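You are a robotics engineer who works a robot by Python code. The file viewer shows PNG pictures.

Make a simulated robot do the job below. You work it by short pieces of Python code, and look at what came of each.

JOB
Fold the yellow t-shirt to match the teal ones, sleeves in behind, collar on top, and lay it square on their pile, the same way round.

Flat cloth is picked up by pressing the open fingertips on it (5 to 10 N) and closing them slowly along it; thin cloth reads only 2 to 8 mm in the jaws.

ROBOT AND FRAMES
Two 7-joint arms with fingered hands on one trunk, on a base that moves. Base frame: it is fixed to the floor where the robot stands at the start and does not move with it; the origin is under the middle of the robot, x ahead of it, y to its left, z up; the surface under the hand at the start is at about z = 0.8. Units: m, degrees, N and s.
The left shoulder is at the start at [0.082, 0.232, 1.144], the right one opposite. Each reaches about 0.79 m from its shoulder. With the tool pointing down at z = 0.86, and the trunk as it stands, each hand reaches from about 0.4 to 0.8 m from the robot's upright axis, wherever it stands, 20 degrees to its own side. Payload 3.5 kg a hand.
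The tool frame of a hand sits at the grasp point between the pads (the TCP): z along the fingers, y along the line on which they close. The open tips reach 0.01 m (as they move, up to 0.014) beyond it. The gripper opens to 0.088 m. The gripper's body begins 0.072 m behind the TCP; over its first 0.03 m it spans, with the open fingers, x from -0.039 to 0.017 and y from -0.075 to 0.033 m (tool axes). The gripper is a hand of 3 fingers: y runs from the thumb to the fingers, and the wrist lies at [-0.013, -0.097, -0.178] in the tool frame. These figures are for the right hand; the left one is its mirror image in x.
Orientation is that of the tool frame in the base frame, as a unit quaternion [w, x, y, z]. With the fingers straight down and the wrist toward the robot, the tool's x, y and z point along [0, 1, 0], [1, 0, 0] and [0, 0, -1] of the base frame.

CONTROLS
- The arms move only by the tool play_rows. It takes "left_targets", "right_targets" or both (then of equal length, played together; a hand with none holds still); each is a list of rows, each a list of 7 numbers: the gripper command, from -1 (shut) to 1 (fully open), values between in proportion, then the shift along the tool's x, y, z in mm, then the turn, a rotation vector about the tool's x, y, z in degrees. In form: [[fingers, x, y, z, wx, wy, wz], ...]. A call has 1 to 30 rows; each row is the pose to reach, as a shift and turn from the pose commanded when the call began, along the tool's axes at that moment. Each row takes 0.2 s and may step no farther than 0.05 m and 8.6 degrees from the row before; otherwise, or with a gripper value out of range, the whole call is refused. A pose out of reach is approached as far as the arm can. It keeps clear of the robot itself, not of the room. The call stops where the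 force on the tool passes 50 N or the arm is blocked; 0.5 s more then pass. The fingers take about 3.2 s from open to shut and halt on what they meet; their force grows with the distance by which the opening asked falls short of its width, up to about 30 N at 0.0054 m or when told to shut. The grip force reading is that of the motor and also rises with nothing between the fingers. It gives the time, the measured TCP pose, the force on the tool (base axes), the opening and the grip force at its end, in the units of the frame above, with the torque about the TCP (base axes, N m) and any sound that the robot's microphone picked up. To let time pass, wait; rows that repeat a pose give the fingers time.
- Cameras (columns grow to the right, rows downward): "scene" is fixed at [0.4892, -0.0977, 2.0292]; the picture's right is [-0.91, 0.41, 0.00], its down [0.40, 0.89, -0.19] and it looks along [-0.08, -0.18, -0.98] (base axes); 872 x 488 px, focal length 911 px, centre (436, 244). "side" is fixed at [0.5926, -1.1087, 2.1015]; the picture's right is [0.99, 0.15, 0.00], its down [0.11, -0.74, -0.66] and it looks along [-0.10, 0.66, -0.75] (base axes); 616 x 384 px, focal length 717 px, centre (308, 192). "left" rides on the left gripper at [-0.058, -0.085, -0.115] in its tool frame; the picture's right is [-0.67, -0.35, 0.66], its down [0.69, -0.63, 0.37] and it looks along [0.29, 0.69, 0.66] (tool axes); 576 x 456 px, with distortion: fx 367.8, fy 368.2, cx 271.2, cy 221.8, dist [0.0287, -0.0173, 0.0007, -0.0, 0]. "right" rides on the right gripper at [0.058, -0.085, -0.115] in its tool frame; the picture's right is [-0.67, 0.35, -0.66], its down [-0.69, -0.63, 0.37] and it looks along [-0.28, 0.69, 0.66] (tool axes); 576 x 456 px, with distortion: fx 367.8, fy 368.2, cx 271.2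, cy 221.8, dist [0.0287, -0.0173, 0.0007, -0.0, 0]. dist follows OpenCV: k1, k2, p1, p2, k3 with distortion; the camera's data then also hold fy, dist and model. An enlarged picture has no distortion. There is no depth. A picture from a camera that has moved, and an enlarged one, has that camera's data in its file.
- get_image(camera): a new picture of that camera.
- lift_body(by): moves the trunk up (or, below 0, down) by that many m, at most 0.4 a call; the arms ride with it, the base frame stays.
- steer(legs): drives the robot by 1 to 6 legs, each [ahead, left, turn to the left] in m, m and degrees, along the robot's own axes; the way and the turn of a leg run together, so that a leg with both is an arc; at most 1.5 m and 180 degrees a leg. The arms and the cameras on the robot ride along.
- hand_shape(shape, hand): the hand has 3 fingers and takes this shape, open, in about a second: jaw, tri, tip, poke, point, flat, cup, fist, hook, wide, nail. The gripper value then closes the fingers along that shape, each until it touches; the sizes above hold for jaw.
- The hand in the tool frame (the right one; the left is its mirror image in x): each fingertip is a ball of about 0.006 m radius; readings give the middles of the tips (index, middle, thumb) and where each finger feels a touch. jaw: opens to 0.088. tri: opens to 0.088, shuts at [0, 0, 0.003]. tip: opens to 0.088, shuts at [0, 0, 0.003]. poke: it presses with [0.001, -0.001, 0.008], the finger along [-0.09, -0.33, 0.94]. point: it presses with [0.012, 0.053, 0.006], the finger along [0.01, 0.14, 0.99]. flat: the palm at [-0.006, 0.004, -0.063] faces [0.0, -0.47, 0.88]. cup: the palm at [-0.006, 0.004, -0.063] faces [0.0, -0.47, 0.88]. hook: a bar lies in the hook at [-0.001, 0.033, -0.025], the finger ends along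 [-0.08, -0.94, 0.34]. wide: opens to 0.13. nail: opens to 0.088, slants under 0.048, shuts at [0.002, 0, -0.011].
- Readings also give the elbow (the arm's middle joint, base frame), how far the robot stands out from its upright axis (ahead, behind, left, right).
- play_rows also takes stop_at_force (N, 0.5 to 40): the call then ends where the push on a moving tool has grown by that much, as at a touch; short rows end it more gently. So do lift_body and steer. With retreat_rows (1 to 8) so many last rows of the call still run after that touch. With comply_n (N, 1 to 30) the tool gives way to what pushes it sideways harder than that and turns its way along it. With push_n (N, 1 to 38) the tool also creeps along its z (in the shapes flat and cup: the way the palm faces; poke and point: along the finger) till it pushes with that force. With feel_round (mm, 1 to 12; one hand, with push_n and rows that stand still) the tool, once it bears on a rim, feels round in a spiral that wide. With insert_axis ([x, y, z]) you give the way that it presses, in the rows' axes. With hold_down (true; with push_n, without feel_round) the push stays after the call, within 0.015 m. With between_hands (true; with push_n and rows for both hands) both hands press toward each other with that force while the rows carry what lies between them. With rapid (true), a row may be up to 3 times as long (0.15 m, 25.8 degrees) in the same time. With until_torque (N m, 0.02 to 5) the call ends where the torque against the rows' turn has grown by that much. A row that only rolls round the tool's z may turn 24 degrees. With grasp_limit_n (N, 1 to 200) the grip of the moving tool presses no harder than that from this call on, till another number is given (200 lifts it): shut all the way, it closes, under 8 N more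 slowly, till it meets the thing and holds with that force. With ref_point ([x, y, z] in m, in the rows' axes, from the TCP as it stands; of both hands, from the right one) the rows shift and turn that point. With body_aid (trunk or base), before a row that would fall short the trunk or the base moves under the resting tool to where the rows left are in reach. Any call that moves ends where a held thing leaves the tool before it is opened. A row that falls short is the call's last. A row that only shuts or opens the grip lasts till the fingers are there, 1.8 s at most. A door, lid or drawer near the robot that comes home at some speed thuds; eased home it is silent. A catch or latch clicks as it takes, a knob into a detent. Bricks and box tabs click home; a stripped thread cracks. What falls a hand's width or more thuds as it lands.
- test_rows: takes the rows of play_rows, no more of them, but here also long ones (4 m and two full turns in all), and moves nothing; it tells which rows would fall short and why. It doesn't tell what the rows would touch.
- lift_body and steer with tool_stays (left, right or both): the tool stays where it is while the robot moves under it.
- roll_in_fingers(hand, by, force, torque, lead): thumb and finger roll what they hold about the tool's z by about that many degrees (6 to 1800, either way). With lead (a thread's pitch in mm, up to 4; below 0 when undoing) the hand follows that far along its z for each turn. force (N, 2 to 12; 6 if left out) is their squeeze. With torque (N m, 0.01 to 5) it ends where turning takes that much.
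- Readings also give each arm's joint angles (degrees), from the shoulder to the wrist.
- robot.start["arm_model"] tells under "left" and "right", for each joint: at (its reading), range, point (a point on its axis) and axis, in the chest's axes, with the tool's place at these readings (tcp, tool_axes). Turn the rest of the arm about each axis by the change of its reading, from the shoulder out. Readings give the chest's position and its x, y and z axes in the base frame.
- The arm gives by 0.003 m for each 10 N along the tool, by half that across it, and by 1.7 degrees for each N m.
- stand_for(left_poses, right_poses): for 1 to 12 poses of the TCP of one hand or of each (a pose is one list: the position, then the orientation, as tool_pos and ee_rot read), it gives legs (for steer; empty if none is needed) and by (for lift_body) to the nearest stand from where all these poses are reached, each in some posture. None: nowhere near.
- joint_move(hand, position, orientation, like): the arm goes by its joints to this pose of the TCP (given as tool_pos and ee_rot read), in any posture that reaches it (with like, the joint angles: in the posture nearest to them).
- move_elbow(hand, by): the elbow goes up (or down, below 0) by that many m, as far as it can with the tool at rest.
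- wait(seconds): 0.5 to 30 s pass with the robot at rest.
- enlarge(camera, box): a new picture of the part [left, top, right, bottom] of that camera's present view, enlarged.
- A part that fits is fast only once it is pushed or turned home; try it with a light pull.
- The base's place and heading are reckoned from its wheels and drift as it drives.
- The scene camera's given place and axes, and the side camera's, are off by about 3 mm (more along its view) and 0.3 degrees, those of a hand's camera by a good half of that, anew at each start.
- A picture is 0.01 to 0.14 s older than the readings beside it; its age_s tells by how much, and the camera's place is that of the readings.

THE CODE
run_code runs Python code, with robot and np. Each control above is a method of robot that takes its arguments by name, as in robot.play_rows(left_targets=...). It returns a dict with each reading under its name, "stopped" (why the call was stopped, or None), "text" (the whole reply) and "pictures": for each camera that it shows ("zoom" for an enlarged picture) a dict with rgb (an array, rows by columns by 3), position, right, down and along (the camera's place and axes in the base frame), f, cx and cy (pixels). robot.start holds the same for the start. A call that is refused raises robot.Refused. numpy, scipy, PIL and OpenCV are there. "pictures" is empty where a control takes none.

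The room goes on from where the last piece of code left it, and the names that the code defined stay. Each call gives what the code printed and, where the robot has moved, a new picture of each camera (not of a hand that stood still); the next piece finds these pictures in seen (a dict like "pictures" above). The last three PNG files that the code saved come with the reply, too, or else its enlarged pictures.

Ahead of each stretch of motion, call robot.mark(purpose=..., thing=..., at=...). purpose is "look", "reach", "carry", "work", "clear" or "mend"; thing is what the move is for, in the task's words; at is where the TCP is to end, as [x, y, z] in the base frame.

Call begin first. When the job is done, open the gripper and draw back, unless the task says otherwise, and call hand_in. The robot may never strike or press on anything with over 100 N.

Request:
begin()

```text
The code runs in /workdir/runs/start0.
t: 0.0
left_tool_pos: [0.4673, 0.0154, 1.0811]
left_ee_rot: [-0.001, 0.707, 0.707, 0.001]
left_wrist_force: [0.0, 0.0, 0.0]
left_wrist_torque: [0.0, 0.0, 0.0]
left_gripper_width: 0.0878
left_grip_force: 0.0
left_shape: jaw
left_fingertips: [[-0.0053, 0.049, 0.0024], [0.0089, 0.0497, 0.003], [0.0004, -0.0497, 0.001]]
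left_joint angles: [117.8, 47.8, -76.9, 113.9, 110.6, -106.1, 126.4]
left_elbow: [0.345, 0.316, 1.268]
right_tool_pos: [0.382, -0.4111, 1.0714]
right_ee_rot: [0.0, 0.707, 0.707, 0.0]
right_wrist_force: [0.0, 0.0, 0.0]
right_wrist_torque: [0.0, 0.0, 0.0]
right_gripper_width: 0.0876
right_grip_force: 0.1
right_shape: jaw
right_fingertips: [[0.0041, 0.0488, 0.0021], [-0.0092, 0.0501, 0.0032], [0.0001, -0.0498, 0.0018]]
right_joint angles: [-23.5, 89.5, 58.3, 125.5, 116.3, -93.2, 58.9]
right_elbow: [0.043, -0.541, 1.146]
trunk travel left (down, up): [-0.203, 0.251]
robot x, y, heading: [-0.0024, -0.001, -0.2]
stands out: [0.53, 0.23, 0.37, 0.61]
chest position: [0.0232, -0.0016, 1.1252]
chest axes: [[0.9856, 0.0002, -0.1691], [0.0, 1.0, 0.0014], [0.1691, -0.0014, 0.9856]]
at 0 s; pictures: scene, right, left, side
```

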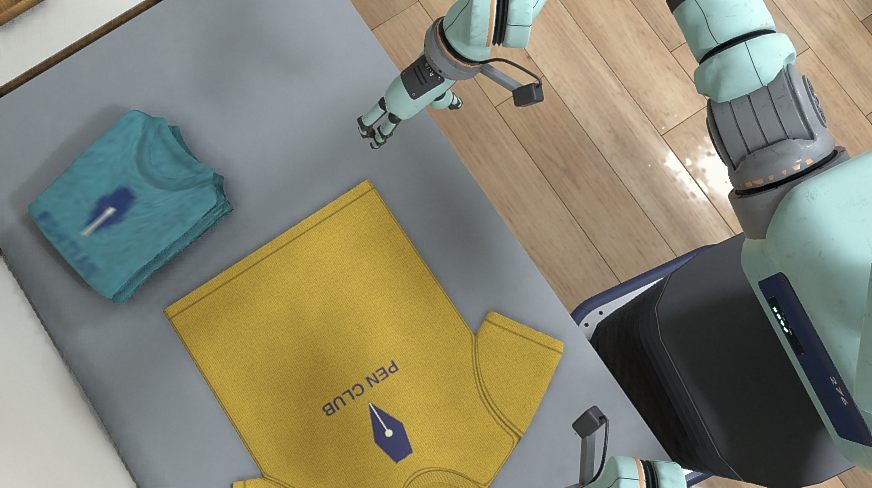

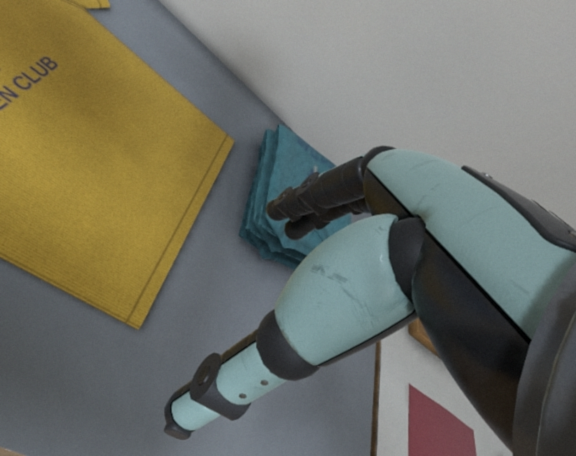

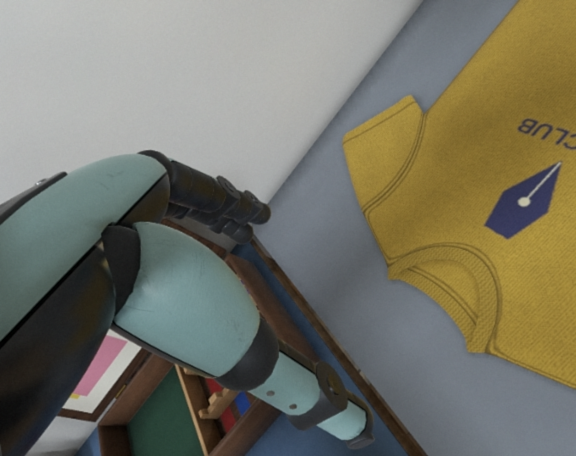

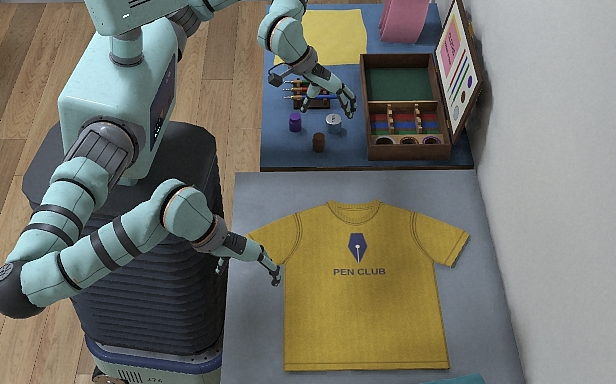

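```python
import numpy as np, cv2
from PIL import Image
print(robot.start.keys())
for k,v in robot.start['pictures'].items():
    print(k,{a:b for a,b in v.items() if a!='rgb'})
print(robot.start['arm_model'])
r=robot.enlarge(camera='scene',box=[0,80,280,320])
z=r['pictures']['zoom']; print({a:b for a,b in z.items() if a!='rgb'}, z['rgb'].shape)
Image.fromarray(z['rgb']).save('a.png')
r=robot.enlarge(camera='side',box=[200,160,540,384])
z2=r['pictures']['zoom']
Image.fromarray(z2['rgb']).save('b.png')
r=robot.enlarge(camera='right',box=[200,90,400,300])
z3=r['pictures']['zoom']
Image.fromarray(z3['rgb']).save('c.png')
```

```text
dict_keys(['stopped', 'text', 't', 'left_tool_pos', 'left_ee_rot', 'left_wrist_force', 'left_wrist_torque', 'left_gripper_width', 'left_grip_force', 'left_shape', 'left_fingertips', 'left_joint angles', 'left_elbow', 'right_tool_pos', 'right_ee_rot', 'right_wrist_force', 'right_wrist_torque', 'right_gripper_width', 'right_grip_force', 'right_shape', 'right_fingertips', 'right_joint angles', 'right_elbow', 'trunk travel left (down, up)', 'robot x, y, heading', 'stands out', 'chest position', 'chest axes', 'pictures', 'arm_model'])
scene {'position': array([ 0.4892, -0.0977,  2.0292]), 'right': array([-0.9111,  0.4122,  0.    ]), 'down': array([ 0.4045,  0.8941, -0.1923]), 'along': array([-0.0793, -0.1752, -0.9813]), 'f': 910.6, 'cx': 436.0, 'cy': 244.0, 'age_s': 0.041}
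right {'position': array([ 0.2972, -0.3531,  1.1858]), 'right': array([ 0.3488, -0.6696,  0.6558]), 'down': array([-0.6281, -0.6863, -0.3667]), 'along': array([ 0.6955, -0.284 , -0.6599]), 'f': 367.8, 'cx': 271.2, 'cy': 221.8, 'fy': 368.2, 'dist': array([ 0.0287, -0.0173,  0.0007, -0.    ,  0.    ]), 'model': 'radial', 'age_s': 0.042}
left {'position': array([ 0.3822, -0.0421,  1.1974]), 'right': array([-0.3477, -0.669 , -0.6569]), 'down': array([-0.6298,  0.6857, -0.3649]), 'along': array([ 0.6946,  0.2869, -0.6598]), 'f': 367.8, 'cx': 271.2, 'cy': 221.8, 'fy': 368.2, 'dist': array([ 0.0287, -0.0173,  0.0007, -0.    ,  0.    ]), 'model': 'radial', 'age_s': 0.025}
side {'position': array([ 0.5926, -1.1087,  2.1015]), 'right': array([0.9893, 0.1457, 0.    ]), 'down': array([ 0.109 , -0.7402, -0.6635]), 'along': array([-0.0967,  0.6564, -0.7482]), 'f': 716.6, 'cx': 308.0, 'cy': 192.0, 'age_s': 0.017}
{'left': {'at': [117.76, 47.84, -76.91, 113.89, 110.62, -106.07, 126.45], 'range': [[-66.0, 170.0], [-23.0, 147.0], [-147.0, 147.0], [2.0, 144.0], [-164.0, 164.0], [-164.0, 164.0], [-172.0, 172.0]], 'point': [[0.037, 0.1746, 0.0006], [0.0545, 0.2334, 0.0284], [0.1232, 0.2667, 0.0768], [0.293, 0.3178, 0.1943], [0.3167, 0.2254, 0.2046], [0.3161, 0.0314, 0.1921], [0.3563, 0.0313, 0.1545]], 'axis': [[0.0005, -0.9557, -0.2942], [-0.468, -0.2602, 0.8446], [-0.76, -0.3693, -0.5349], [0.5579, 0.0515, -0.8283], [0.0029, 0.998, 0.064], [-0.8412, 0.5144, -0.1666], [-0.7294, 0.0011, 0.6841]], 'slides': [False, False, False, False, False, False, False], 'tcp': [0.442, 0.0185, 0.0335], 'tool_axes': [[0.0002, 1.0, -0.0013], [0.9853, 0.0, 0.1708], [0.1708, -0.0013, -0.9853]]}, 'right': {'at': [-23.54, 89.52, 58.29, 125.52, 116.28, -93.24, 58.87], 'range': [[-66.0, 170.0], [-23.0, 147.0], [-147.0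, 147.0], [2.0, 144.0], [-164.0, 164.0], [-164.0, 164.0], [-172.0, 172.0]], 'point': [[0.0369, -0.1714, 0.0011], [0.0289, -0.2383, 0.0027], [0.0179, -0.328, 0.0042], [0.0155, -0.5397, 0.0248], [0.0925, -0.5184, 0.0779], [0.2334, -0.4203, 0.169], [0.2736, -0.4204, 0.1314]], 'axis': [[-0.001, -0.9549, 0.2968], [-0.9177, 0.1188, 0.379], [-0.1215, -0.9924, 0.0168], [-0.582, 0.0849, 0.8087], [0.725, 0.5046, 0.4688], [0.8717, -0.4472, 0.2003], [0.7299, -0.0019, -0.6836]], 'slides': [False, False, False, False, False, False, False], 'tcp': [0.3594, -0.408, 0.0104], 'tool_axes': [[0.0001, 1.0, -0.0027], [0.9852, 0.0003, 0.1715], [0.1715, -0.0026, -0.9852]]}}
{'position': array([ 0.4892, -0.0977,  2.0292]), 'right': array([-0.9111,  0.4122,  0.    ]), 'down': array([ 0.4045,  0.8941, -0.1923]), 'along': array([-0.0793, -0.1752, -0.9813]), 'f': 1851.6, 'cx': 886.5, 'cy': 333.5, 'age_s': 0.041} (488, 872, 3)
at 0 s; pictures: a.png, b.png, c.png
```

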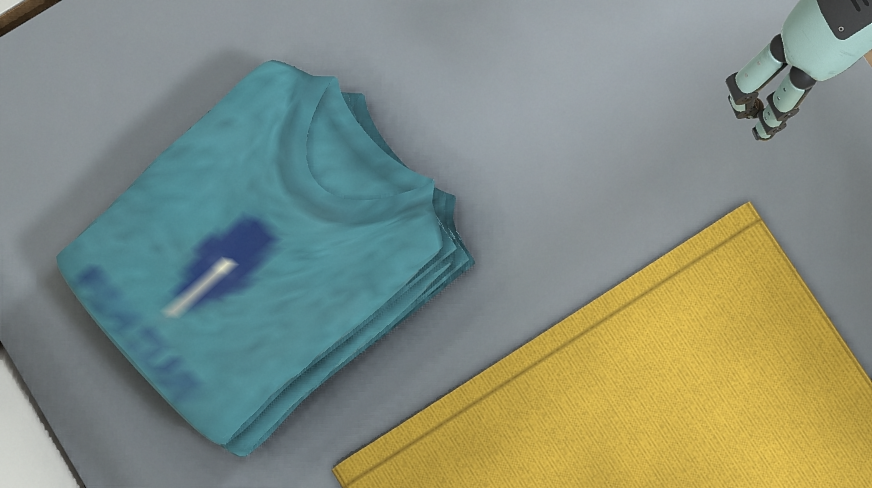

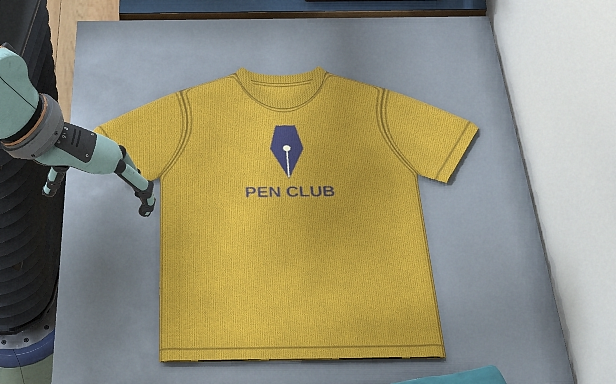

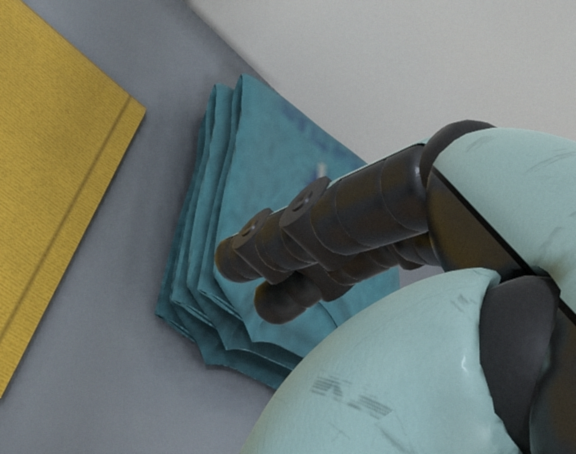

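```python
P0=robot.start['pictures']
def ray(c,u,v):
    if 'dist' in c and c['dist'] is not None:
        K=np.array([[c['f'],0,c['cx']],[0,c.get('fy',c['f']),c['cy']],[0,0,1]])
        p=cv2.undistortPoints(np.array([[[u,v]]],float),K,np.array(c['dist'],float))[0,0]
    else:
        p=[(u-c['cx'])/c['f'],(v-c['cy'])/c['f']]
    d=np.array(c['right'])*p[0]+np.array(c['down'])*p[1]+np.array(c['along'])
    return np.array(c['position']),d/np.linalg.norm(d)
def onz(c,u,v,z):
    o,d=ray(c,u,v); return o+d*(z-o[2])/d[2]
def tri(*obs):
    A=np.zeros((3,3));b=np.zeros(3);R=[]
    for c,u,v in obs:
        o,d=ray(c,u,v);M=np.eye(3)-np.outer(d,d);A+=M;b+=M@o;R.append((o,M))
    p=np.linalg.solve(A,b)
    return p.round(4),[round(float(np.linalg.norm(M@(p-o))),4) for o,M in R]
def proj(c,P):
    P=np.asarray(P,float); q=P-np.array(c['position'])
    x=q@c['right'];y=q@c['down'];z=q@c['along']
    x=x/z;y=y/z
    if 'dist' in c and c['dist'] is not None:
        k1,k2,p1,p2,k3=c['dist'];r2=x*x+y*y;s=1+k1*r2+k2*r2*r2+k3*r2**3
        x,y=x*s+2*p1*x*y+p2*(r2+2*x*x),y*s+p1*(r2+2*y*y)+2*p2*x*y
    return np.stack([c['f']*x+c['cx'],c.get('fy',c['f'])*y+c['cy']],-1)
def ortho(c,z,xr=(0.2,1.1),yr=(-0.85,0.35),res=0.001,grid=True):
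    # image up = +x, image left = +y
    xs=np.arange(xr[1],xr[0],-res);ys=np.arange(yr[1],yr[0],-res)
    X,Y=np.meshgrid(xs,ys,indexing='ij')
    uv=proj(c,np.stack([X,Y,np.full_like(X,z)],-1)).astype(np.float32)
    im=cv2.remap(np.ascontiguousarray(c['rgb']),uv[...,0]-0.5*0,uv[...,1]-0.5*0,cv2.INTER_CUBIC)
    if grid:
        for x in np.arange(np.ceil(xr[0]*10)/10,xr[1],0.1):
            r=int(round((xr[1]-x)/res));cv2.line(im,(0,r),(im.shape[1],r),(255,255,255),1);cv2.putText(im,'%.1f'%x,(2,r-2),0,0.45,(255,0,0),1)
        for y in np.arange(np.ceil(yr[0]*10)/10,yr[1],0.1):
            cc=int(round((yr[1]-y)/res));cv2.line(im,(cc,0),(cc,im.shape[0]),(255,255,255),1);cv2.putText(im,'%.1f'%y,(cc+2,12),0,0.45,(255,0,0),1)
    return im
sc,sd,cr,cl=P0['scene'],P0['side'],P0['right'],P0['left']
print('hem near',tri((sc,370,180),(sd,284,371),(cr,140,329)))
print('hem far',tri((sc,164,312),(sd,449,368),(cr,234,139)))
print('nib hole',tri((sc,388.5,432.5),(sd,357.5,246),(cl,524,202)))
print('pile top far-left',tri((sc,117,299),(sd,480,373),(cr,279,124)))
Image.fromarray(ortho(sc,0.8)).save('a.png')
Image.fromarray(ortho(sd,0.8)).save('b.png')
```

```text
hem near (array([ 0.4431, -0.4431,  0.8016]), [0.0086, 0.0039, 0.0055])
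hem far (array([ 0.7687, -0.3879,  0.8021]), [0.0064, 0.0033, 0.0043])
nib hole (array([ 0.5568, -0.1144,  0.8046]), [0.006, 0.0034, 0.0031])
pile top far-left (array([ 0.8136, -0.4191,  0.8541]), [0.0128, 0.0086, 0.0059])
at 0 s; pictures: a.png, b.png
```

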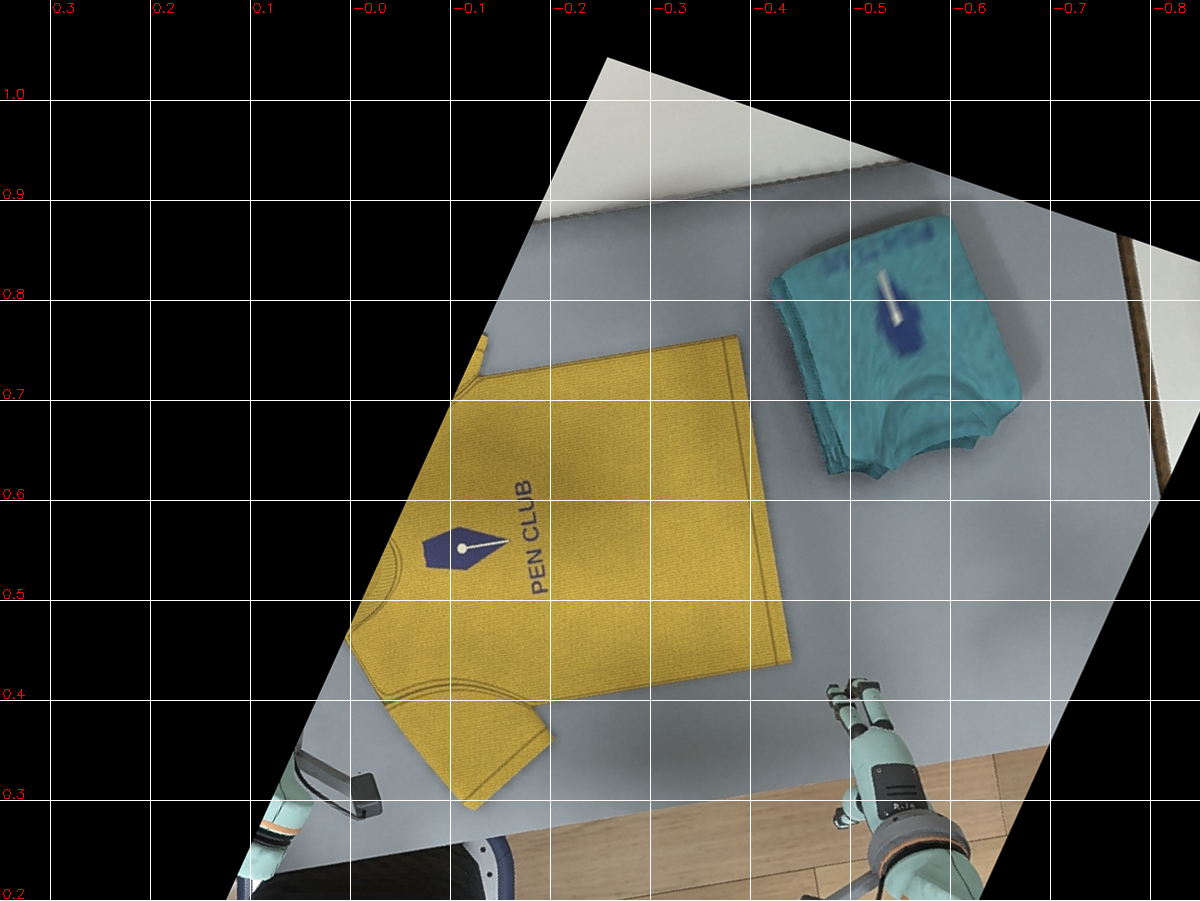

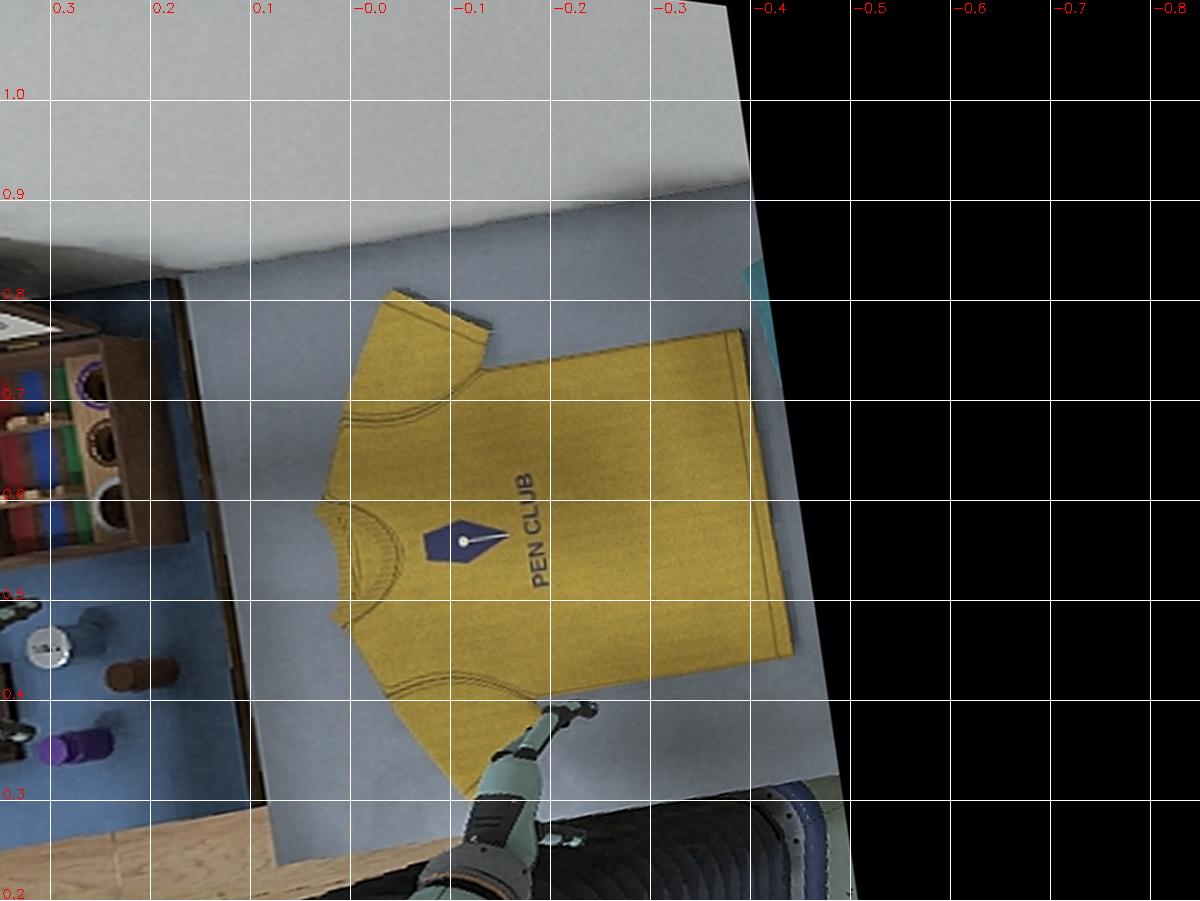

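```python
import time
def zoom(cam,box,name):
    z=robot.enlarge(camera=cam,box=box)['pictures']['zoom']
    Image.fromarray(z['rgb']).save(name); return z
za=zoom('left',[340,200,540,380],'a.png')
zb=zoom('side',[275,330,495,384],'b.png')
zc=zoom('right',[90,110,300,340],'c.png')
```

```text
at 0 s; pictures: a.png, b.png, c.png
```

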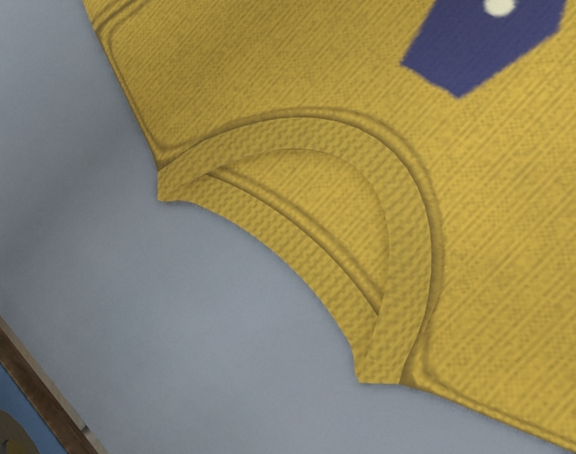

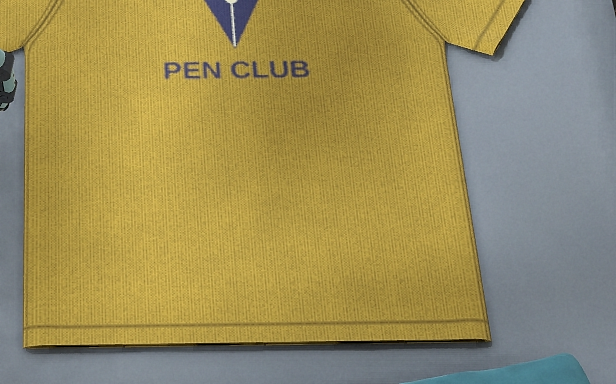

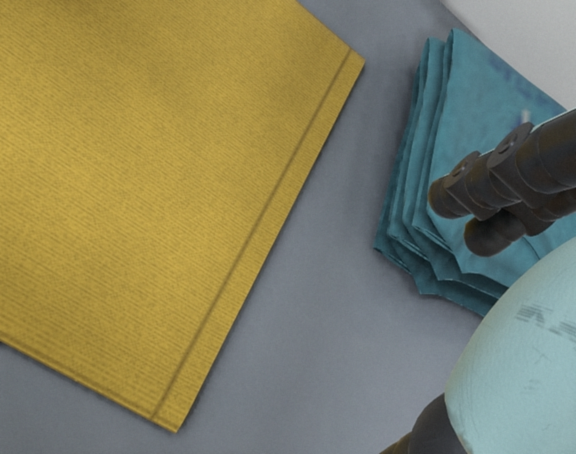

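```python
zs=zoom('scene',[150,160,590,488],'a.png')
zp=zoom('scene',[20,95,250,315],'b.png')
zl=zoom('left',[320,80,576,400],'c.png')
Z=0.803
print('right hem near',onz(zc,178,432,Z),'far',onz(zc,365,63,Z))
print('scene hem near',onz(z,750,202,Z),'far',onz(z,332,468,Z))
print('side hem near',onz(zb,24,346,Z),'far',onz(zb,491,340,Z))
print('left nib',onz(za,499,5,Z),'collar far',onz(za,157,199,Z),'collar near',onz(za,360,382,Z))
print('side nib',onz(z2,286,148,Z),'collar far',onz(z2,322,68,Z),'collar near',onz(z2,240,68,Z))
print('scene nib',onz(sc,388.5,432.5,Z))
```

```text
right hem near [ 0.44632802 -0.44646907  0.803     ] far [ 0.76919589 -0.39357869  0.803     ]
scene hem near [ 0.43742065 -0.43868667  0.803     ] far [ 0.76385701 -0.38561846  0.803     ]
side hem near [ 0.44577134 -0.44464558  0.803     ] far [ 0.77304201 -0.39173186  0.803     ]
left nib [ 0.56061644 -0.11646203  0.803     ] collar far [0.59094739 0.03570443 0.803     ] collar near [0.48267107 0.01722157 0.803     ]
side nib [ 0.55918583 -0.11623025  0.803     ] collar far [0.59491547 0.0307691  0.803     ] collar near [0.4813782 0.0140478 0.803    ]
scene nib [ 0.55159652 -0.11165075  0.803     ]
at 0 s; pictures: a.png, b.png, c.png
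```

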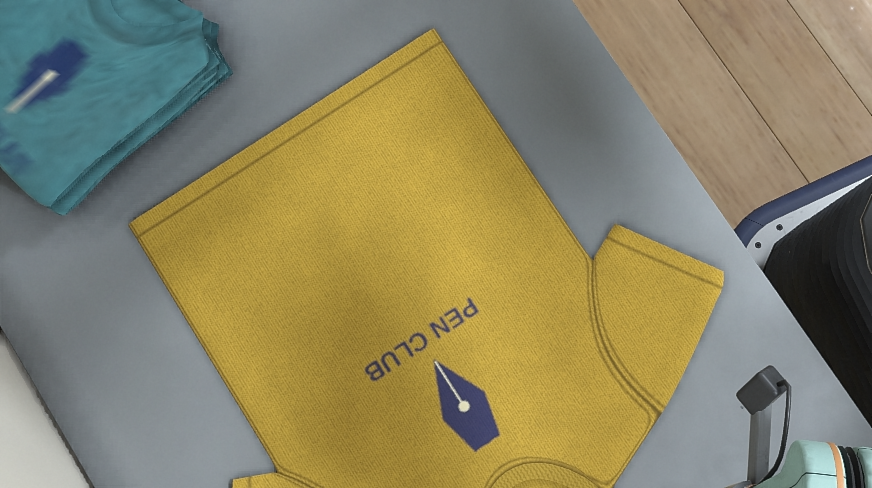

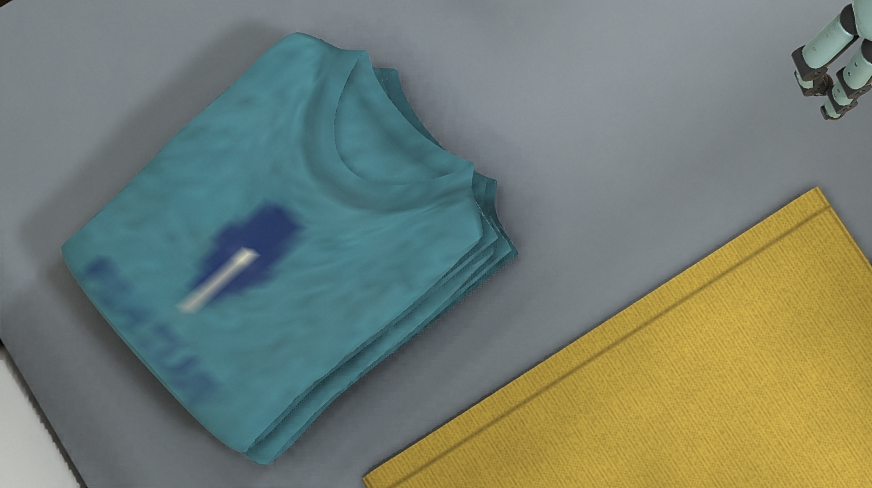

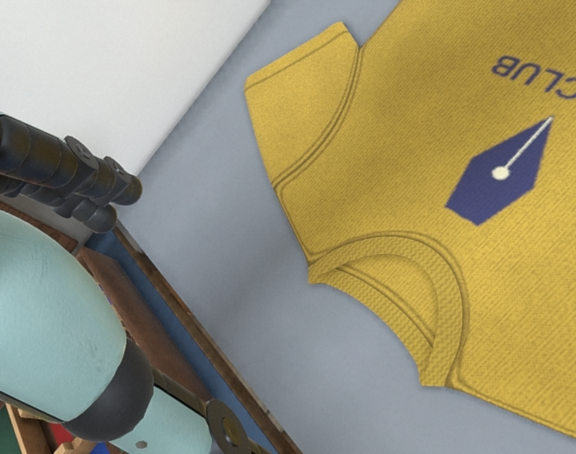

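```python
from scipy.spatial.transform import Rotation as Rot
a=np.array([0.585,-0.31,0.803])-sc['position']; b=a+np.array([0.008,-0.0064,0])
a/=np.linalg.norm(a); b/=np.linalg.norm(b)
Rfix=Rot.from_rotvec(np.cross(a,b))
def fix(c):
    c=dict(c)
    if abs(c['position'][2]-2.0292)<1e-3 and not c.get('fixed'):
        for k in('right','down','along'): c[k]=Rfix.apply(c[k])
        c['fixed']=True
    return c
sc,z,zs,zp=fix(sc),fix(z),fix(zs),fix(zp)
hn=np.array([0.4460,-0.4455]);hf=np.array([0.7715,-0.3925])
V=(hf-hn)/np.linalg.norm(hf-hn); U=np.array([V[1],-V[0]])
O=np.array([0.5372,0.0250])
print('table yaw',np.degrees(np.arctan2(V[1],V[0])))
def uv(p): d=np.asarray(p)[:2]-O; return np.array([d@U,d@V]).round(4)
def W(u,v,z): return np.array([*(O+u*U+v*V),z])
print('hem',uv(hn),uv(hf))
for n,c,px in [('near armpit',zs,(593,260)),('near cuff low',zs,(615,224)),('near cuff hi',zs,(724,272)),('near shoulder',zs,(660,412)),('near neck',zs,(612,486)),('far armpit',zs,(276,471)),('far cuff low',zs,(233,479)),
  ('far cuff hi',zl,(245,81)),('far cuff low',zl,(342,21)),('far shoulder',zl,(274,190)),('far neck',zl,(308,262)),('far collar',zl,(308,282)),('near collar',zl,(422,386)),('near neck',zl,(447,386)),('nib',zl,(500,173)),('nib tip',zl,(552,117)),
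  ('wall',zl,(268,0)),('wall',zl,(145,165)),('edge',zs,(572,0)),('edge',zs,(872,420)),('left end',z2,(76,22)),('left end',z2,(487,17))]:
    print(n,uv(onz(c,*px,0.803)))
# pile
print('far-left top',tri((zp,246,451),(zb,574,354),(zc,453,29)))
print('near-left top',tri((zp,482,236),(zc,413,228)))
print('collar left',tri((zp,473,162),(zc,465,274)))
print('bottom near-left',tri((zp,517,254),(zc,374,247)))
for n,px in [('far-left',(246,451)),('far-right',(62,250)),('near-right',(295,32)),('near-left',(482,236)),('collar r',(367,51)),('collar l',(473,162)),('nib hole',(248,256)),('nib tip',(184,307))]:
    p=onz(zp,*px,0.845);print(n,p.round(4),uv(p))
Image.fromarray(ortho(zp,0.845,xr=(0.55,0.95),yr=(-0.75,-0.35),res=0.0005)).save('a.png')
```

```text
table yaw 9.248106682556115
hem [ 0.4497 -0.1656] [0.4497 0.1642]
near armpit [ 0.1878 -0.1689]
near cuff low [ 0.2039 -0.2038]
near cuff hi [ 0.1135 -0.2612]
near shoulder [ 0.0436 -0.143 ]
near neck [ 0.0146 -0.0719]
far armpit [0.1883 0.1672]
far cuff low [0.2034 0.2023]
far cuff hi [0.1113 0.2626]
far cuff low [0.205  0.2069]
far shoulder [0.0398 0.1409]
far neck [0.0107 0.0668]
far collar [-0.0015  0.0551]
near collar [-0.0013 -0.0552]
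near neck [ 0.0095 -0.0654]
nib [0.1436 0.0007]
nib tip [0.1918 0.0004]
wall [0.1994 0.3144]
wall [-0.0294  0.3097]
edge [ 0.4012 -0.2891]
edge [-0.0655 -0.2949]
left end [-0.0899 -0.291 ]
left end [-0.0908  0.3054]
far-left top (array([ 0.8196, -0.4231,  0.8547]), [0.0022, 0.0021, 0.0005])
near-left top (array([ 0.6457, -0.492 ,  0.8333]), [0.0012, 0.0012])
collar left (array([ 0.6311, -0.533 ,  0.8521]), [0.0008, 0.0008])
bottom near-left (array([ 0.634 , -0.4838,  0.8028]), [0.0002, 0.0002])
far-left [ 0.8201 -0.4253  0.845 ] [0.4899 0.2068]
far-right [ 0.8791 -0.5865  0.845 ] [0.6584 0.2391]
near-right [ 0.7017 -0.6578  0.845 ] [0.7004 0.0526]
near-left [ 0.6442 -0.4894  0.845 ] [0.5249 0.0229]
collar r [ 0.6655 -0.6279  0.845 ] [0.665  0.0217]
collar l [ 0.632  -0.5348  0.845 ] [0.5678 0.0036]
nib hole [ 0.7776 -0.5363  0.845 ] [0.5927 0.1471]
nib tip [ 0.8237 -0.5227  0.845 ] [0.5866 0.1948]
at 0 s; pictures: a.png
```

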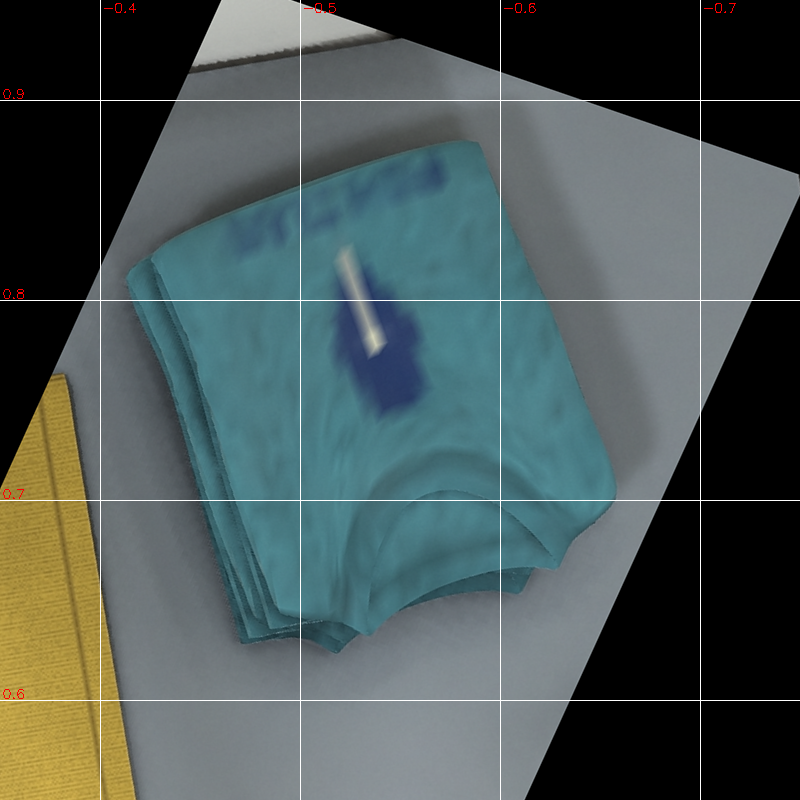

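```python
TY=np.degrees(np.arctan2(V[1],V[0]))
R0=Rot.from_matrix(np.array([[0,1,0],[1,0,0],[0,0,-1]],float).T)
def ori(yaw,pitch=0,roll=0):
    # pitch>0: fingers point forward (wrist lower); roll>0: wrist leans to the right
    return Rot.from_euler('z',yaw,degrees=True)*Rot.from_euler('y',-pitch,degrees=True)*Rot.from_euler('x',roll,degrees=True)*R0
def q(R): x=R.as_quat(); return [x[3],x[0],x[1],x[2]]
def fromq(w): return Rot.from_quat([w[1],w[2],w[3],w[0]])
def pose(p,R): return [float(a) for a in list(p)+q(R)]
print(ori(0,30).apply([0,0,1]),ori(0,0,15).apply([0,0,-1]))
def st(L,Rr):
    r=robot.stand_for(left_poses=L,right_poses=Rr); print(r['text'])
path=[(-0.09,0.805,0),(-0.09,1.17,20),(-0.15,1.17,20),(0.05,0.97,20),(-0.14,0.82,30)]
st([pose(W(0.042,v,zz),ori(TY,p)) for v,zz,p in path],[pose(W(0.432,v,zz),ori(TY,p)) for v,zz,p in path])
for vc in(-0.1,-0.05,0):
    st([pose(W(0.225,vc+0.065,0.805),ori(TY-90,0,-15))],[pose(W(0.225,vc-0.065,0.805),ori(TY-90,0,15))])
PY=20.0; A=np.array([np.cos(np.radians(PY)),np.sin(np.radians(PY)),0]); B=np.array([-A[1],A[0],0])
PF=np.array([0.853,-0.506,0.87])
st([pose(PF+0.065*B,ori(PY,0,-15))],[pose(PF-0.065*B,ori(PY,0,15))])
st([pose(PF+0.065*B,ori(PY,-20,-15))],[pose(PF-0.065*B,ori(PY,-20,15))])
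```

```text
[ 0.5        0.        -0.8660254] [ 0.         -0.25881905  0.96592583]
legs: []
by: -0.1
legs: [[0.075, -0.225, 0.0]]
by: 0.0
legs: [[0.15, -0.225, 0.0]]
by: 0.0
legs: [[0.15, -0.225, 0.0]]
by: 0.0
legs: [[0.225, -0.45, 0.0]]
by: -0.1
legs: [[0.225, -0.45, 0.0]]
by: -0.1
at 0 s; pictures: scene, side
```

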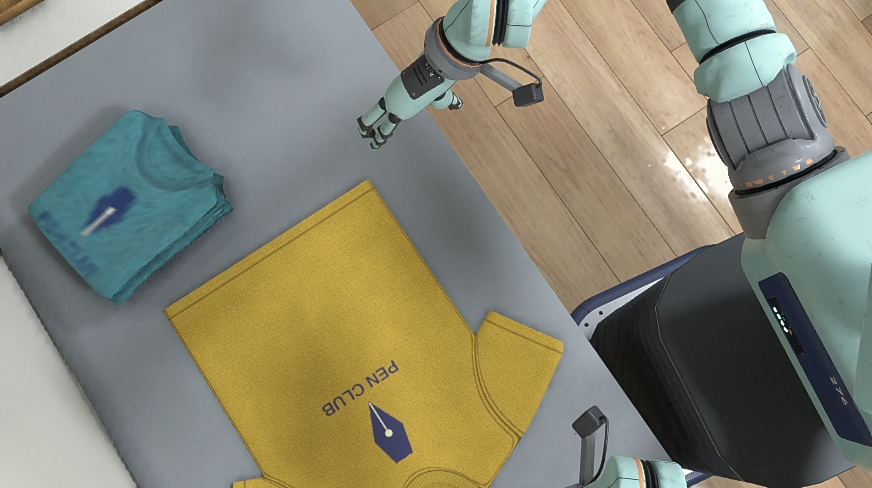

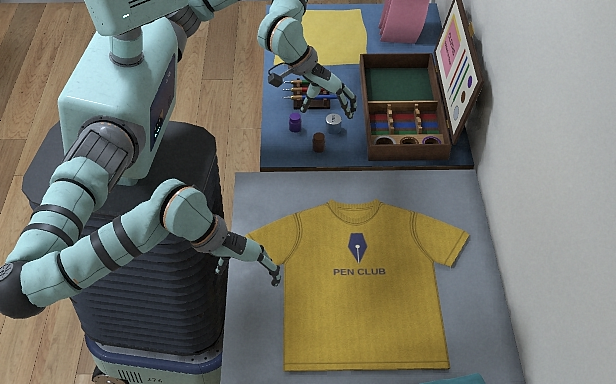

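```python
zd=zoom('side',[0,100,290,384],'a.png')
ze=fix(zoom('scene',[540,180,872,488],'b.png'))
for k in robot.start:
    if k not in('pictures','text','arm_model'): pass
print(robot.start['text'])
```

```text
t: 0.0
left_tool_pos: [0.4673, 0.0154, 1.0811]
left_ee_rot: [-0.001, 0.707, 0.707, 0.001]
left_wrist_force: [0.0, 0.0, 0.0]
left_wrist_torque: [0.0, 0.0, 0.0]
left_gripper_width: 0.0878
left_grip_force: 0.0
left_shape: jaw
left_fingertips: [[-0.0053, 0.049, 0.0024], [0.0089, 0.0497, 0.003], [0.0004, -0.0497, 0.001]]
left_joint angles: [117.8, 47.8, -76.9, 113.9, 110.6, -106.1, 126.4]
left_elbow: [0.345, 0.316, 1.268]
right_tool_pos: [0.382, -0.4111, 1.0714]
right_ee_rot: [0.0, 0.707, 0.707, 0.0]
right_wrist_force: [0.0, 0.0, 0.0]
right_wrist_torque: [0.0, 0.0, 0.0]
right_gripper_width: 0.0876
right_grip_force: 0.1
right_shape: jaw
right_fingertips: [[0.0041, 0.0488, 0.0021], [-0.0092, 0.0501, 0.0032], [0.0001, -0.0498, 0.0018]]
right_joint angles: [-23.5, 89.5, 58.3, 125.5, 116.3, -93.2, 58.9]
right_elbow: [0.043, -0.541, 1.146]
trunk travel left (down, up): [-0.203, 0.251]
robot x, y, heading: [-0.0024, -0.001, -0.2]
stands out: [0.53, 0.23, 0.37, 0.61]
chest position: [0.0232, -0.0016, 1.1252]
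chest axes: [[0.9856, 0.0002, -0.1691], [0.0, 1.0, 0.0014], [0.1691, -0.0014, 0.9856]]
at 0 s; pictures: a.png, b.png
```

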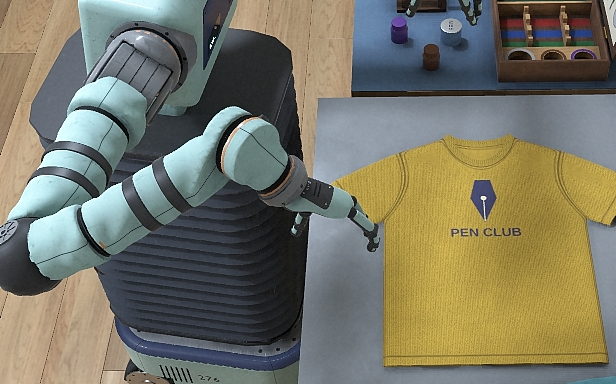

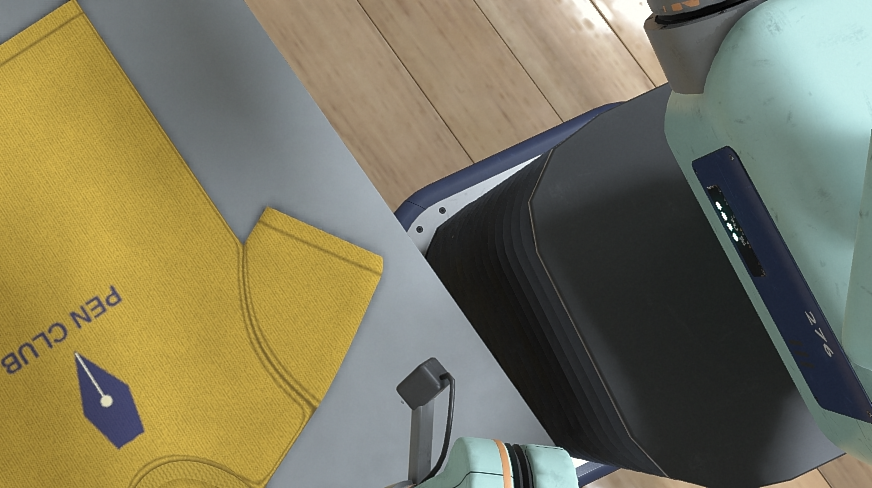

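```python
print('plate front-left',tri((ze,632,440),(zd,292,52)))
print('plate front-left2',tri((ze,668,476),(zd,262,33)))
for zz in(0.85,0.9): print(zz,[onz(ze,*p,zz).round(3) for p in[(553,150),(531,200),(537,250),(632,440),(668,476)]])
print('screws',tri((ze,442,210),(zd,258,348)),tri((ze,419,229),(zd,276,345)))
AM=robot.start['arm_model']
def fk(h,qd,pts=False):
    m=AM[h];R=np.eye(3);t=np.zeros(3);P=[];Ax=[]
    for i in range(7):
        p=R@np.array(m['point'][i])+t;ax=R@np.array(m['axis'][i]);ax=ax/np.linalg.norm(ax)
        P.append(p);Ax.append(ax)
        Ri=Rot.from_rotvec(ax*np.radians(qd[i]-m['at'][i])).as_matrix()
        R=Ri@R;t=Ri@(t-p)+p
    tcp=R@np.array(m['tcp'])+t;Rt=R@np.array(m['tool_axes']).T
    return (tcp,Rt,np.array(P),np.array(Ax)) if pts else (tcp,Rt)
def ik(h,p,R,q0,cp,cR,it=150):
    pc=cR.T@(np.array(p)-cp);Rc=cR.T@R.as_matrix();qd=np.array(q0,float);rg=np.array(AM[h]['range'])
    for k in range(it):
        t,Rt,P,Ax=fk(h,qd,True)
        e=np.r_[pc-t,0.2*Rot.from_matrix(Rc@Rt.T).as_rotvec()]
        if np.linalg.norm(e)<2e-4: break
        J=np.vstack([np.cross(Ax,t-P).T,0.2*Ax.T])
        for rep in range(3):
            dq=J.T@np.linalg.solve(J@J.T+1e-4*np.eye(6),e)
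            bad=((qd<=rg[:,0]+2.01)&(dq<0))|((qd>=rg[:,1]-2.01)&(dq>0))
            if not bad.any():break
            J[:,bad]=0
        dq=np.degrees(dq);dq*=min(1,10/max(abs(dq).max(),1e-9))
        qd=np.clip(qd+dq,rg[:,0]+2,rg[:,1]-2)
    return qd,np.linalg.norm(e),(cR@P.T).T+cp
S=robot.start
cp0=np.array(S['chest position']);cR0=np.array(S['chest axes']).T
for h in('left','right'):
    t,Rt,P,Ax=fk(h,S[h+'_joint angles'],True);print(cR0@t+cp0, ((cR0@P.T).T+cp0).round(3))
```

```text
plate front-left (array([0.1998, 0.0743, 0.9084]), [0.0032, 0.0032])
plate front-left2 (array([0.1639, 0.1051, 0.915 ]), [0.0279, 0.0279])
0.85 [array([ 0.139, -0.15 ,  0.85 ]), array([ 0.174, -0.121,  0.85 ]), array([ 0.188, -0.082,  0.85 ]), array([0.188, 0.083, 0.85 ]), array([0.175, 0.12 , 0.85 ])]
0.9 [array([ 0.153, -0.148,  0.9  ]), array([ 0.187, -0.12 ,  0.9  ]), array([ 0.201, -0.083,  0.9  ]), array([0.201, 0.076, 0.9  ]), array([0.189, 0.11 , 0.9  ])]
screws (array([ 0.119 , -0.1663,  0.2619]), [0.0027, 0.0027]) (array([ 0.1561, -0.1568,  0.2674]), [0.0027, 0.0027])
[0.46438517 0.01669019 1.08374037] [[0.06  0.173 1.12 ]
 [0.082 0.232 1.144]
 [0.158 0.265 1.18 ]
 [0.345 0.316 1.268]
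 [0.37  0.223 1.274]
 [0.367 0.029 1.261]
 [0.4   0.029 1.217]]
[ 0.37931279 -0.40942511  1.07439198] [[ 0.06  -0.173  1.12 ]
 [ 0.052 -0.24   1.123]
 [ 0.042 -0.33   1.126]
 [ 0.043 -0.541  1.146]
 [ 0.128 -0.52   1.186]
 [ 0.282 -0.422  1.252]
 [ 0.315 -0.422  1.208]]
at 0 s; pictures: none, as the robot has not moved
```

```python
def chest(u,vv,head,dz=0,cpl=None,cRl=None):
    Rz=Rot.from_euler('z',head,degrees=True).as_matrix()
    b=W(u,vv,0)
    cpl=np.array([0.0256,0,1.1252+dz]) if cpl is None else cpl
    return b+Rz@cpl, Rz@(cR0 if cRl is None else cRl)
print('base now',uv([-0.0024,-0.001]))
def follow(h,poses,q0,cp,cR,n=6,verbose=True):
    qd=np.array(q0,float);out=[]
    t,Rt=fk(h,qd);p0=cR@t+cp;Ra=Rot.from_matrix(cR@Rt)
    for p,R in poses:
        worst=0
        for s in np.linspace(0,1,n+1)[1:]:
            qd,e,P=ik(h,p0+(p-p0)*s,Ra*Rot.from_rotvec((Ra.inv()*R).as_rotvec()*s),qd,cp,cR,it=40);worst=max(worst,e)
        p0,Ra=p,R;out.append((qd,e,P))
        if verbose:print(' ',h,qd.round(0),'err %.3f/%.3f'%(e,worst),'elbow',uv(P[3]).round(2),P[3][2].round(2),'wrist',uv(P[5]).round(2),P[5][2].round(2))
    return out
qL=S['left_joint angles'];qR=S['right_joint angles']
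for ub,dz in[(0.22,-0.1)]:
    cp,cR=chest(ub,-0.525,TY,dz);print('stage1',ub,dz)
    a=follow('left',[(W(0.042,v,zz),ori(TY,p)) for v,zz,p in path],qL,cp,cR)
    b=follow('right',[(W(0.432,v,zz),ori(TY,p)) for v,zz,p in path],qR,cp,cR)
    for vc in(-0.1,-0.05):
        print('stage2',vc)
        follow('left',[(W(0.225,vc+0.065,0.805),ori(TY-90,0,-15))],a[-1][0],cp,cR,12)
        follow('right',[(W(0.225,vc-0.065,0.805),ori(TY-90,0,15))],b[-1][0],cp,cR,12)
print(uv(PF))
for ub,hd in[(0.58,TY),(0.62,TY),(0.66,15)]:
  for dz in(-0.1,-0.2):
    cp,cR=chest(ub,-0.52,hd,dz);print('final',ub,hd,dz)
    follow('left',[(PF+0.065*B,ori(PY,p,-15)) for p in(20,0)],a[-1][0],cp,cR)
    follow('right',[(PF-0.065*B,ori(PY,p,15)) for p in(20,0)],b[-1][0],cp,cR)
```

```text
base now [-0.0611 -0.5368]
stage1 0.22 -0.1
  left [ 85.  73. -83. 138.  71. -90. 121.] err 0.000/0.000 elbow [-0.24 -0.24] 1.06 wrist [ 0.03 -0.19] 0.98
  left [ 114.   76.  -44.  123.  124. -126.  114.] err 0.000/0.000 elbow [-0.23 -0.27] 1.17 wrist [ 0.03 -0.24] 1.3
  left [ 122.   82.  -46.  131.  136. -128.  123.] err 0.000/0.000 elbow [-0.24 -0.3 ] 1.19 wrist [ 0.03 -0.3 ] 1.3
  left [  77.   63.  -45.  118.   73. -101.   98.] err 0.000/0.000 elbow [-0.22 -0.22] 1.02 wrist [ 0.03 -0.1 ] 1.1
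  left [-13. -21. -21. 142. -12. -61.  12.] err 0.056/0.056 elbow [ 0.1  -0.54] 0.75 wrist [ 0.07 -0.28] 0.89
  right [-51. 145.  46. 132.  61. -55. 122.] err 0.000/0.000 elbow [ 0.64 -0.28] 1.17 wrist [ 0.44 -0.19] 0.98
  right [ -3. 131.  58. 116. 120. -82.  86.] err 0.000/0.000 elbow [ 0.67 -0.41] 1.23 wrist [ 0.44 -0.24] 1.3
  right [  6. 126.  60. 124. 128. -93.  93.] err 0.000/0.000 elbow [ 0.69 -0.43] 1.21 wrist [ 0.44 -0.3 ] 1.3
  right [-40. 145.  53. 111.  70. -50. 103.] err 0.000/0.000 elbow [ 0.63 -0.3 ] 1.2 wrist [ 0.44 -0.1 ] 1.1
  right [-64. 145.  40. 142.  19. -87. 162.] err 0.050/0.050 elbow [ 0.65 -0.27] 1.13 wrist [ 0.46 -0.26] 0.91
stage2 -0.1
  left [  59.   -6.    5.   78.  115. -162.   27.] err 0.000/0.002 elbow [ 0.06 -0.22] 0.84 wrist [0.13 0.02] 0.97
  right [-55. 145.  69. 129. 116. -68. 170.] err 0.207/0.207 elbow [ 0.64 -0.27] 1.15 wrist [ 0.39 -0.17] 1.05
stage2 -0.05
  left [  71.  -11.   24.   59.   91. -156.    6.] err 0.000/0.000 elbow [ 0.09 -0.2 ] 0.89 wrist [0.13 0.07] 0.97
  right [-64. 145.  76. 125. 111. -70. 170.] err 0.204/0.204 elbow [ 0.64 -0.27] 1.15 wrist [ 0.4  -0.16] 1.04
[0.5749 0.2264]
final 0.58 9.248106682556115 -0.1
  left [ 67. -11.  19.  69.   1. -73.  40.] err 0.000/0.000 elbow [ 0.44 -0.2 ] 0.87 wrist [0.48 0.06] 1.0
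  left [ 83.  -6.  31.  49.   8. -89.  47.] err 0.000/0.000 elbow [ 0.44 -0.16] 0.95 wrist [0.47 0.11] 1.04
  right [-64. 145.  67. 100.  28. -20. 118.] err 0.192/0.192 elbow [ 1.   -0.26] 1.14 wrist [ 0.86 -0.04] 1.04
  right [-64. 145.  71.  97.  72. -23.  83.] err 0.207/0.207 elbow [ 1.   -0.26] 1.14 wrist [ 0.85 -0.04] 1.05
final 0.58 9.248106682556115 -0.2
  left [ 79.  -9.  22.  69.   5. -86.  43.] err 0.000/0.000 elbow [ 0.45 -0.17] 0.83 wrist [0.48 0.06] 1.0
  left [ 95.  -2.  34.  43.  10. -98.  51.] err 0.000/0.000 elbow [ 0.44 -0.15] 0.91 wrist [0.47 0.11] 1.04
  right [-64. 145.  77.  96.  51. -22.  96.] err 0.164/0.164 elbow [ 1.   -0.26] 1.04 wrist [ 0.84 -0.03] 0.99
  right [-64. 145.  79.  93.  87. -27.  70.] err 0.185/0.185 elbow [ 1.   -0.26] 1.05 wrist [ 0.84 -0.03] 1.01
final 0.62 9.248106682556115 -0.1
  left [ 66.  -9.  22.  73.   5. -75.  35.] err 0.000/0.000 elbow [ 0.47 -0.2 ] 0.87 wrist [0.48 0.06] 1.0
  left [ 81.  -4.  33.  53.  10. -92.  43.] err 0.000/0.000 elbow [ 0.47 -0.16] 0.94 wrist [0.47 0.11] 1.04
  right [-64. 145.  68.  99.  28. -12. 115.] err 0.214/0.214 elbow [ 1.04 -0.26] 1.14 wrist [ 0.86 -0.06] 1.04
  right [-64. 145.  69.  97.  74. -14.  77.] err 0.228/0.228 elbow [ 1.04 -0.26] 1.14 wrist [ 0.87 -0.05] 1.06
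final 0.62 9.248106682556115 -0.2
  left [ 78.  -7.  26.  73.   9. -88.  39.] err 0.000/0.000 elbow [ 0.48 -0.17] 0.82 wrist [0.48 0.06] 1.0
  left [  93.   -0.   36.   48.   12. -101.   47.] err 0.000/0.000 elbow [ 0.47 -0.15] 0.9 wrist [0.47 0.11] 1.04
  right [-64. 145.  78.  99.  46. -23. 102.] err 0.188/0.188 elbow [ 1.04 -0.26] 1.05 wrist [ 0.87 -0.04] 0.99
  right [-64. 145.  80.  96.  81. -26.  76.] err 0.207/0.207 elbow [ 1.04 -0.26] 1.05 wrist [ 0.87 -0.04] 1.01
final 0.66 15 -0.1
  left [ 69.  -7.  20.  66.   9. -71.  32.] err 0.000/0.000 elbow [ 0.48 -0.21] 0.88 wrist [0.48 0.06] 1.0
  left [ 86.  -1.  29.  41.  13. -85.  40.] err 0.000/0.000 elbow [ 0.47 -0.17] 0.96 wrist [0.47 0.11] 1.04
  right [-64. 145.  68. 102.  30. -24. 122.] err 0.193/0.193 elbow [ 1.06 -0.22] 1.14 wrist [ 0.88 -0.02] 1.04
  right [-64. 145.  70.  98.  68. -23.  91.] err 0.207/0.207 elbow [ 1.06 -0.22] 1.14 wrist [ 0.88 -0.01] 1.05
final 0.66 15 -0.2
  left [ 81.  -6.  24.  65.  12. -84.  36.] err 0.000/0.000 elbow [ 0.48 -0.18] 0.84 wrist [0.48 0.06] 1.0
  left [ 98.   3.  32.  34.  15. -93.  44.] err 0.000/0.000 elbow [ 0.46 -0.16] 0.93 wrist [0.47 0.11] 1.04
  right [-64. 145.  77.  97.  47. -25. 104.] err 0.167/0.167 elbow [ 1.05 -0.22] 1.05 wrist [ 0.87 -0.01] 0.99
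  right [-64. 145.  79.  94.  82. -29.  79.] err 0.186/0.186 elbow [ 1.05 -0.22] 1.05 wrist [ 0.87 -0.01] 1.01
at 0 s; pictures: none, as the robot has not moved
```

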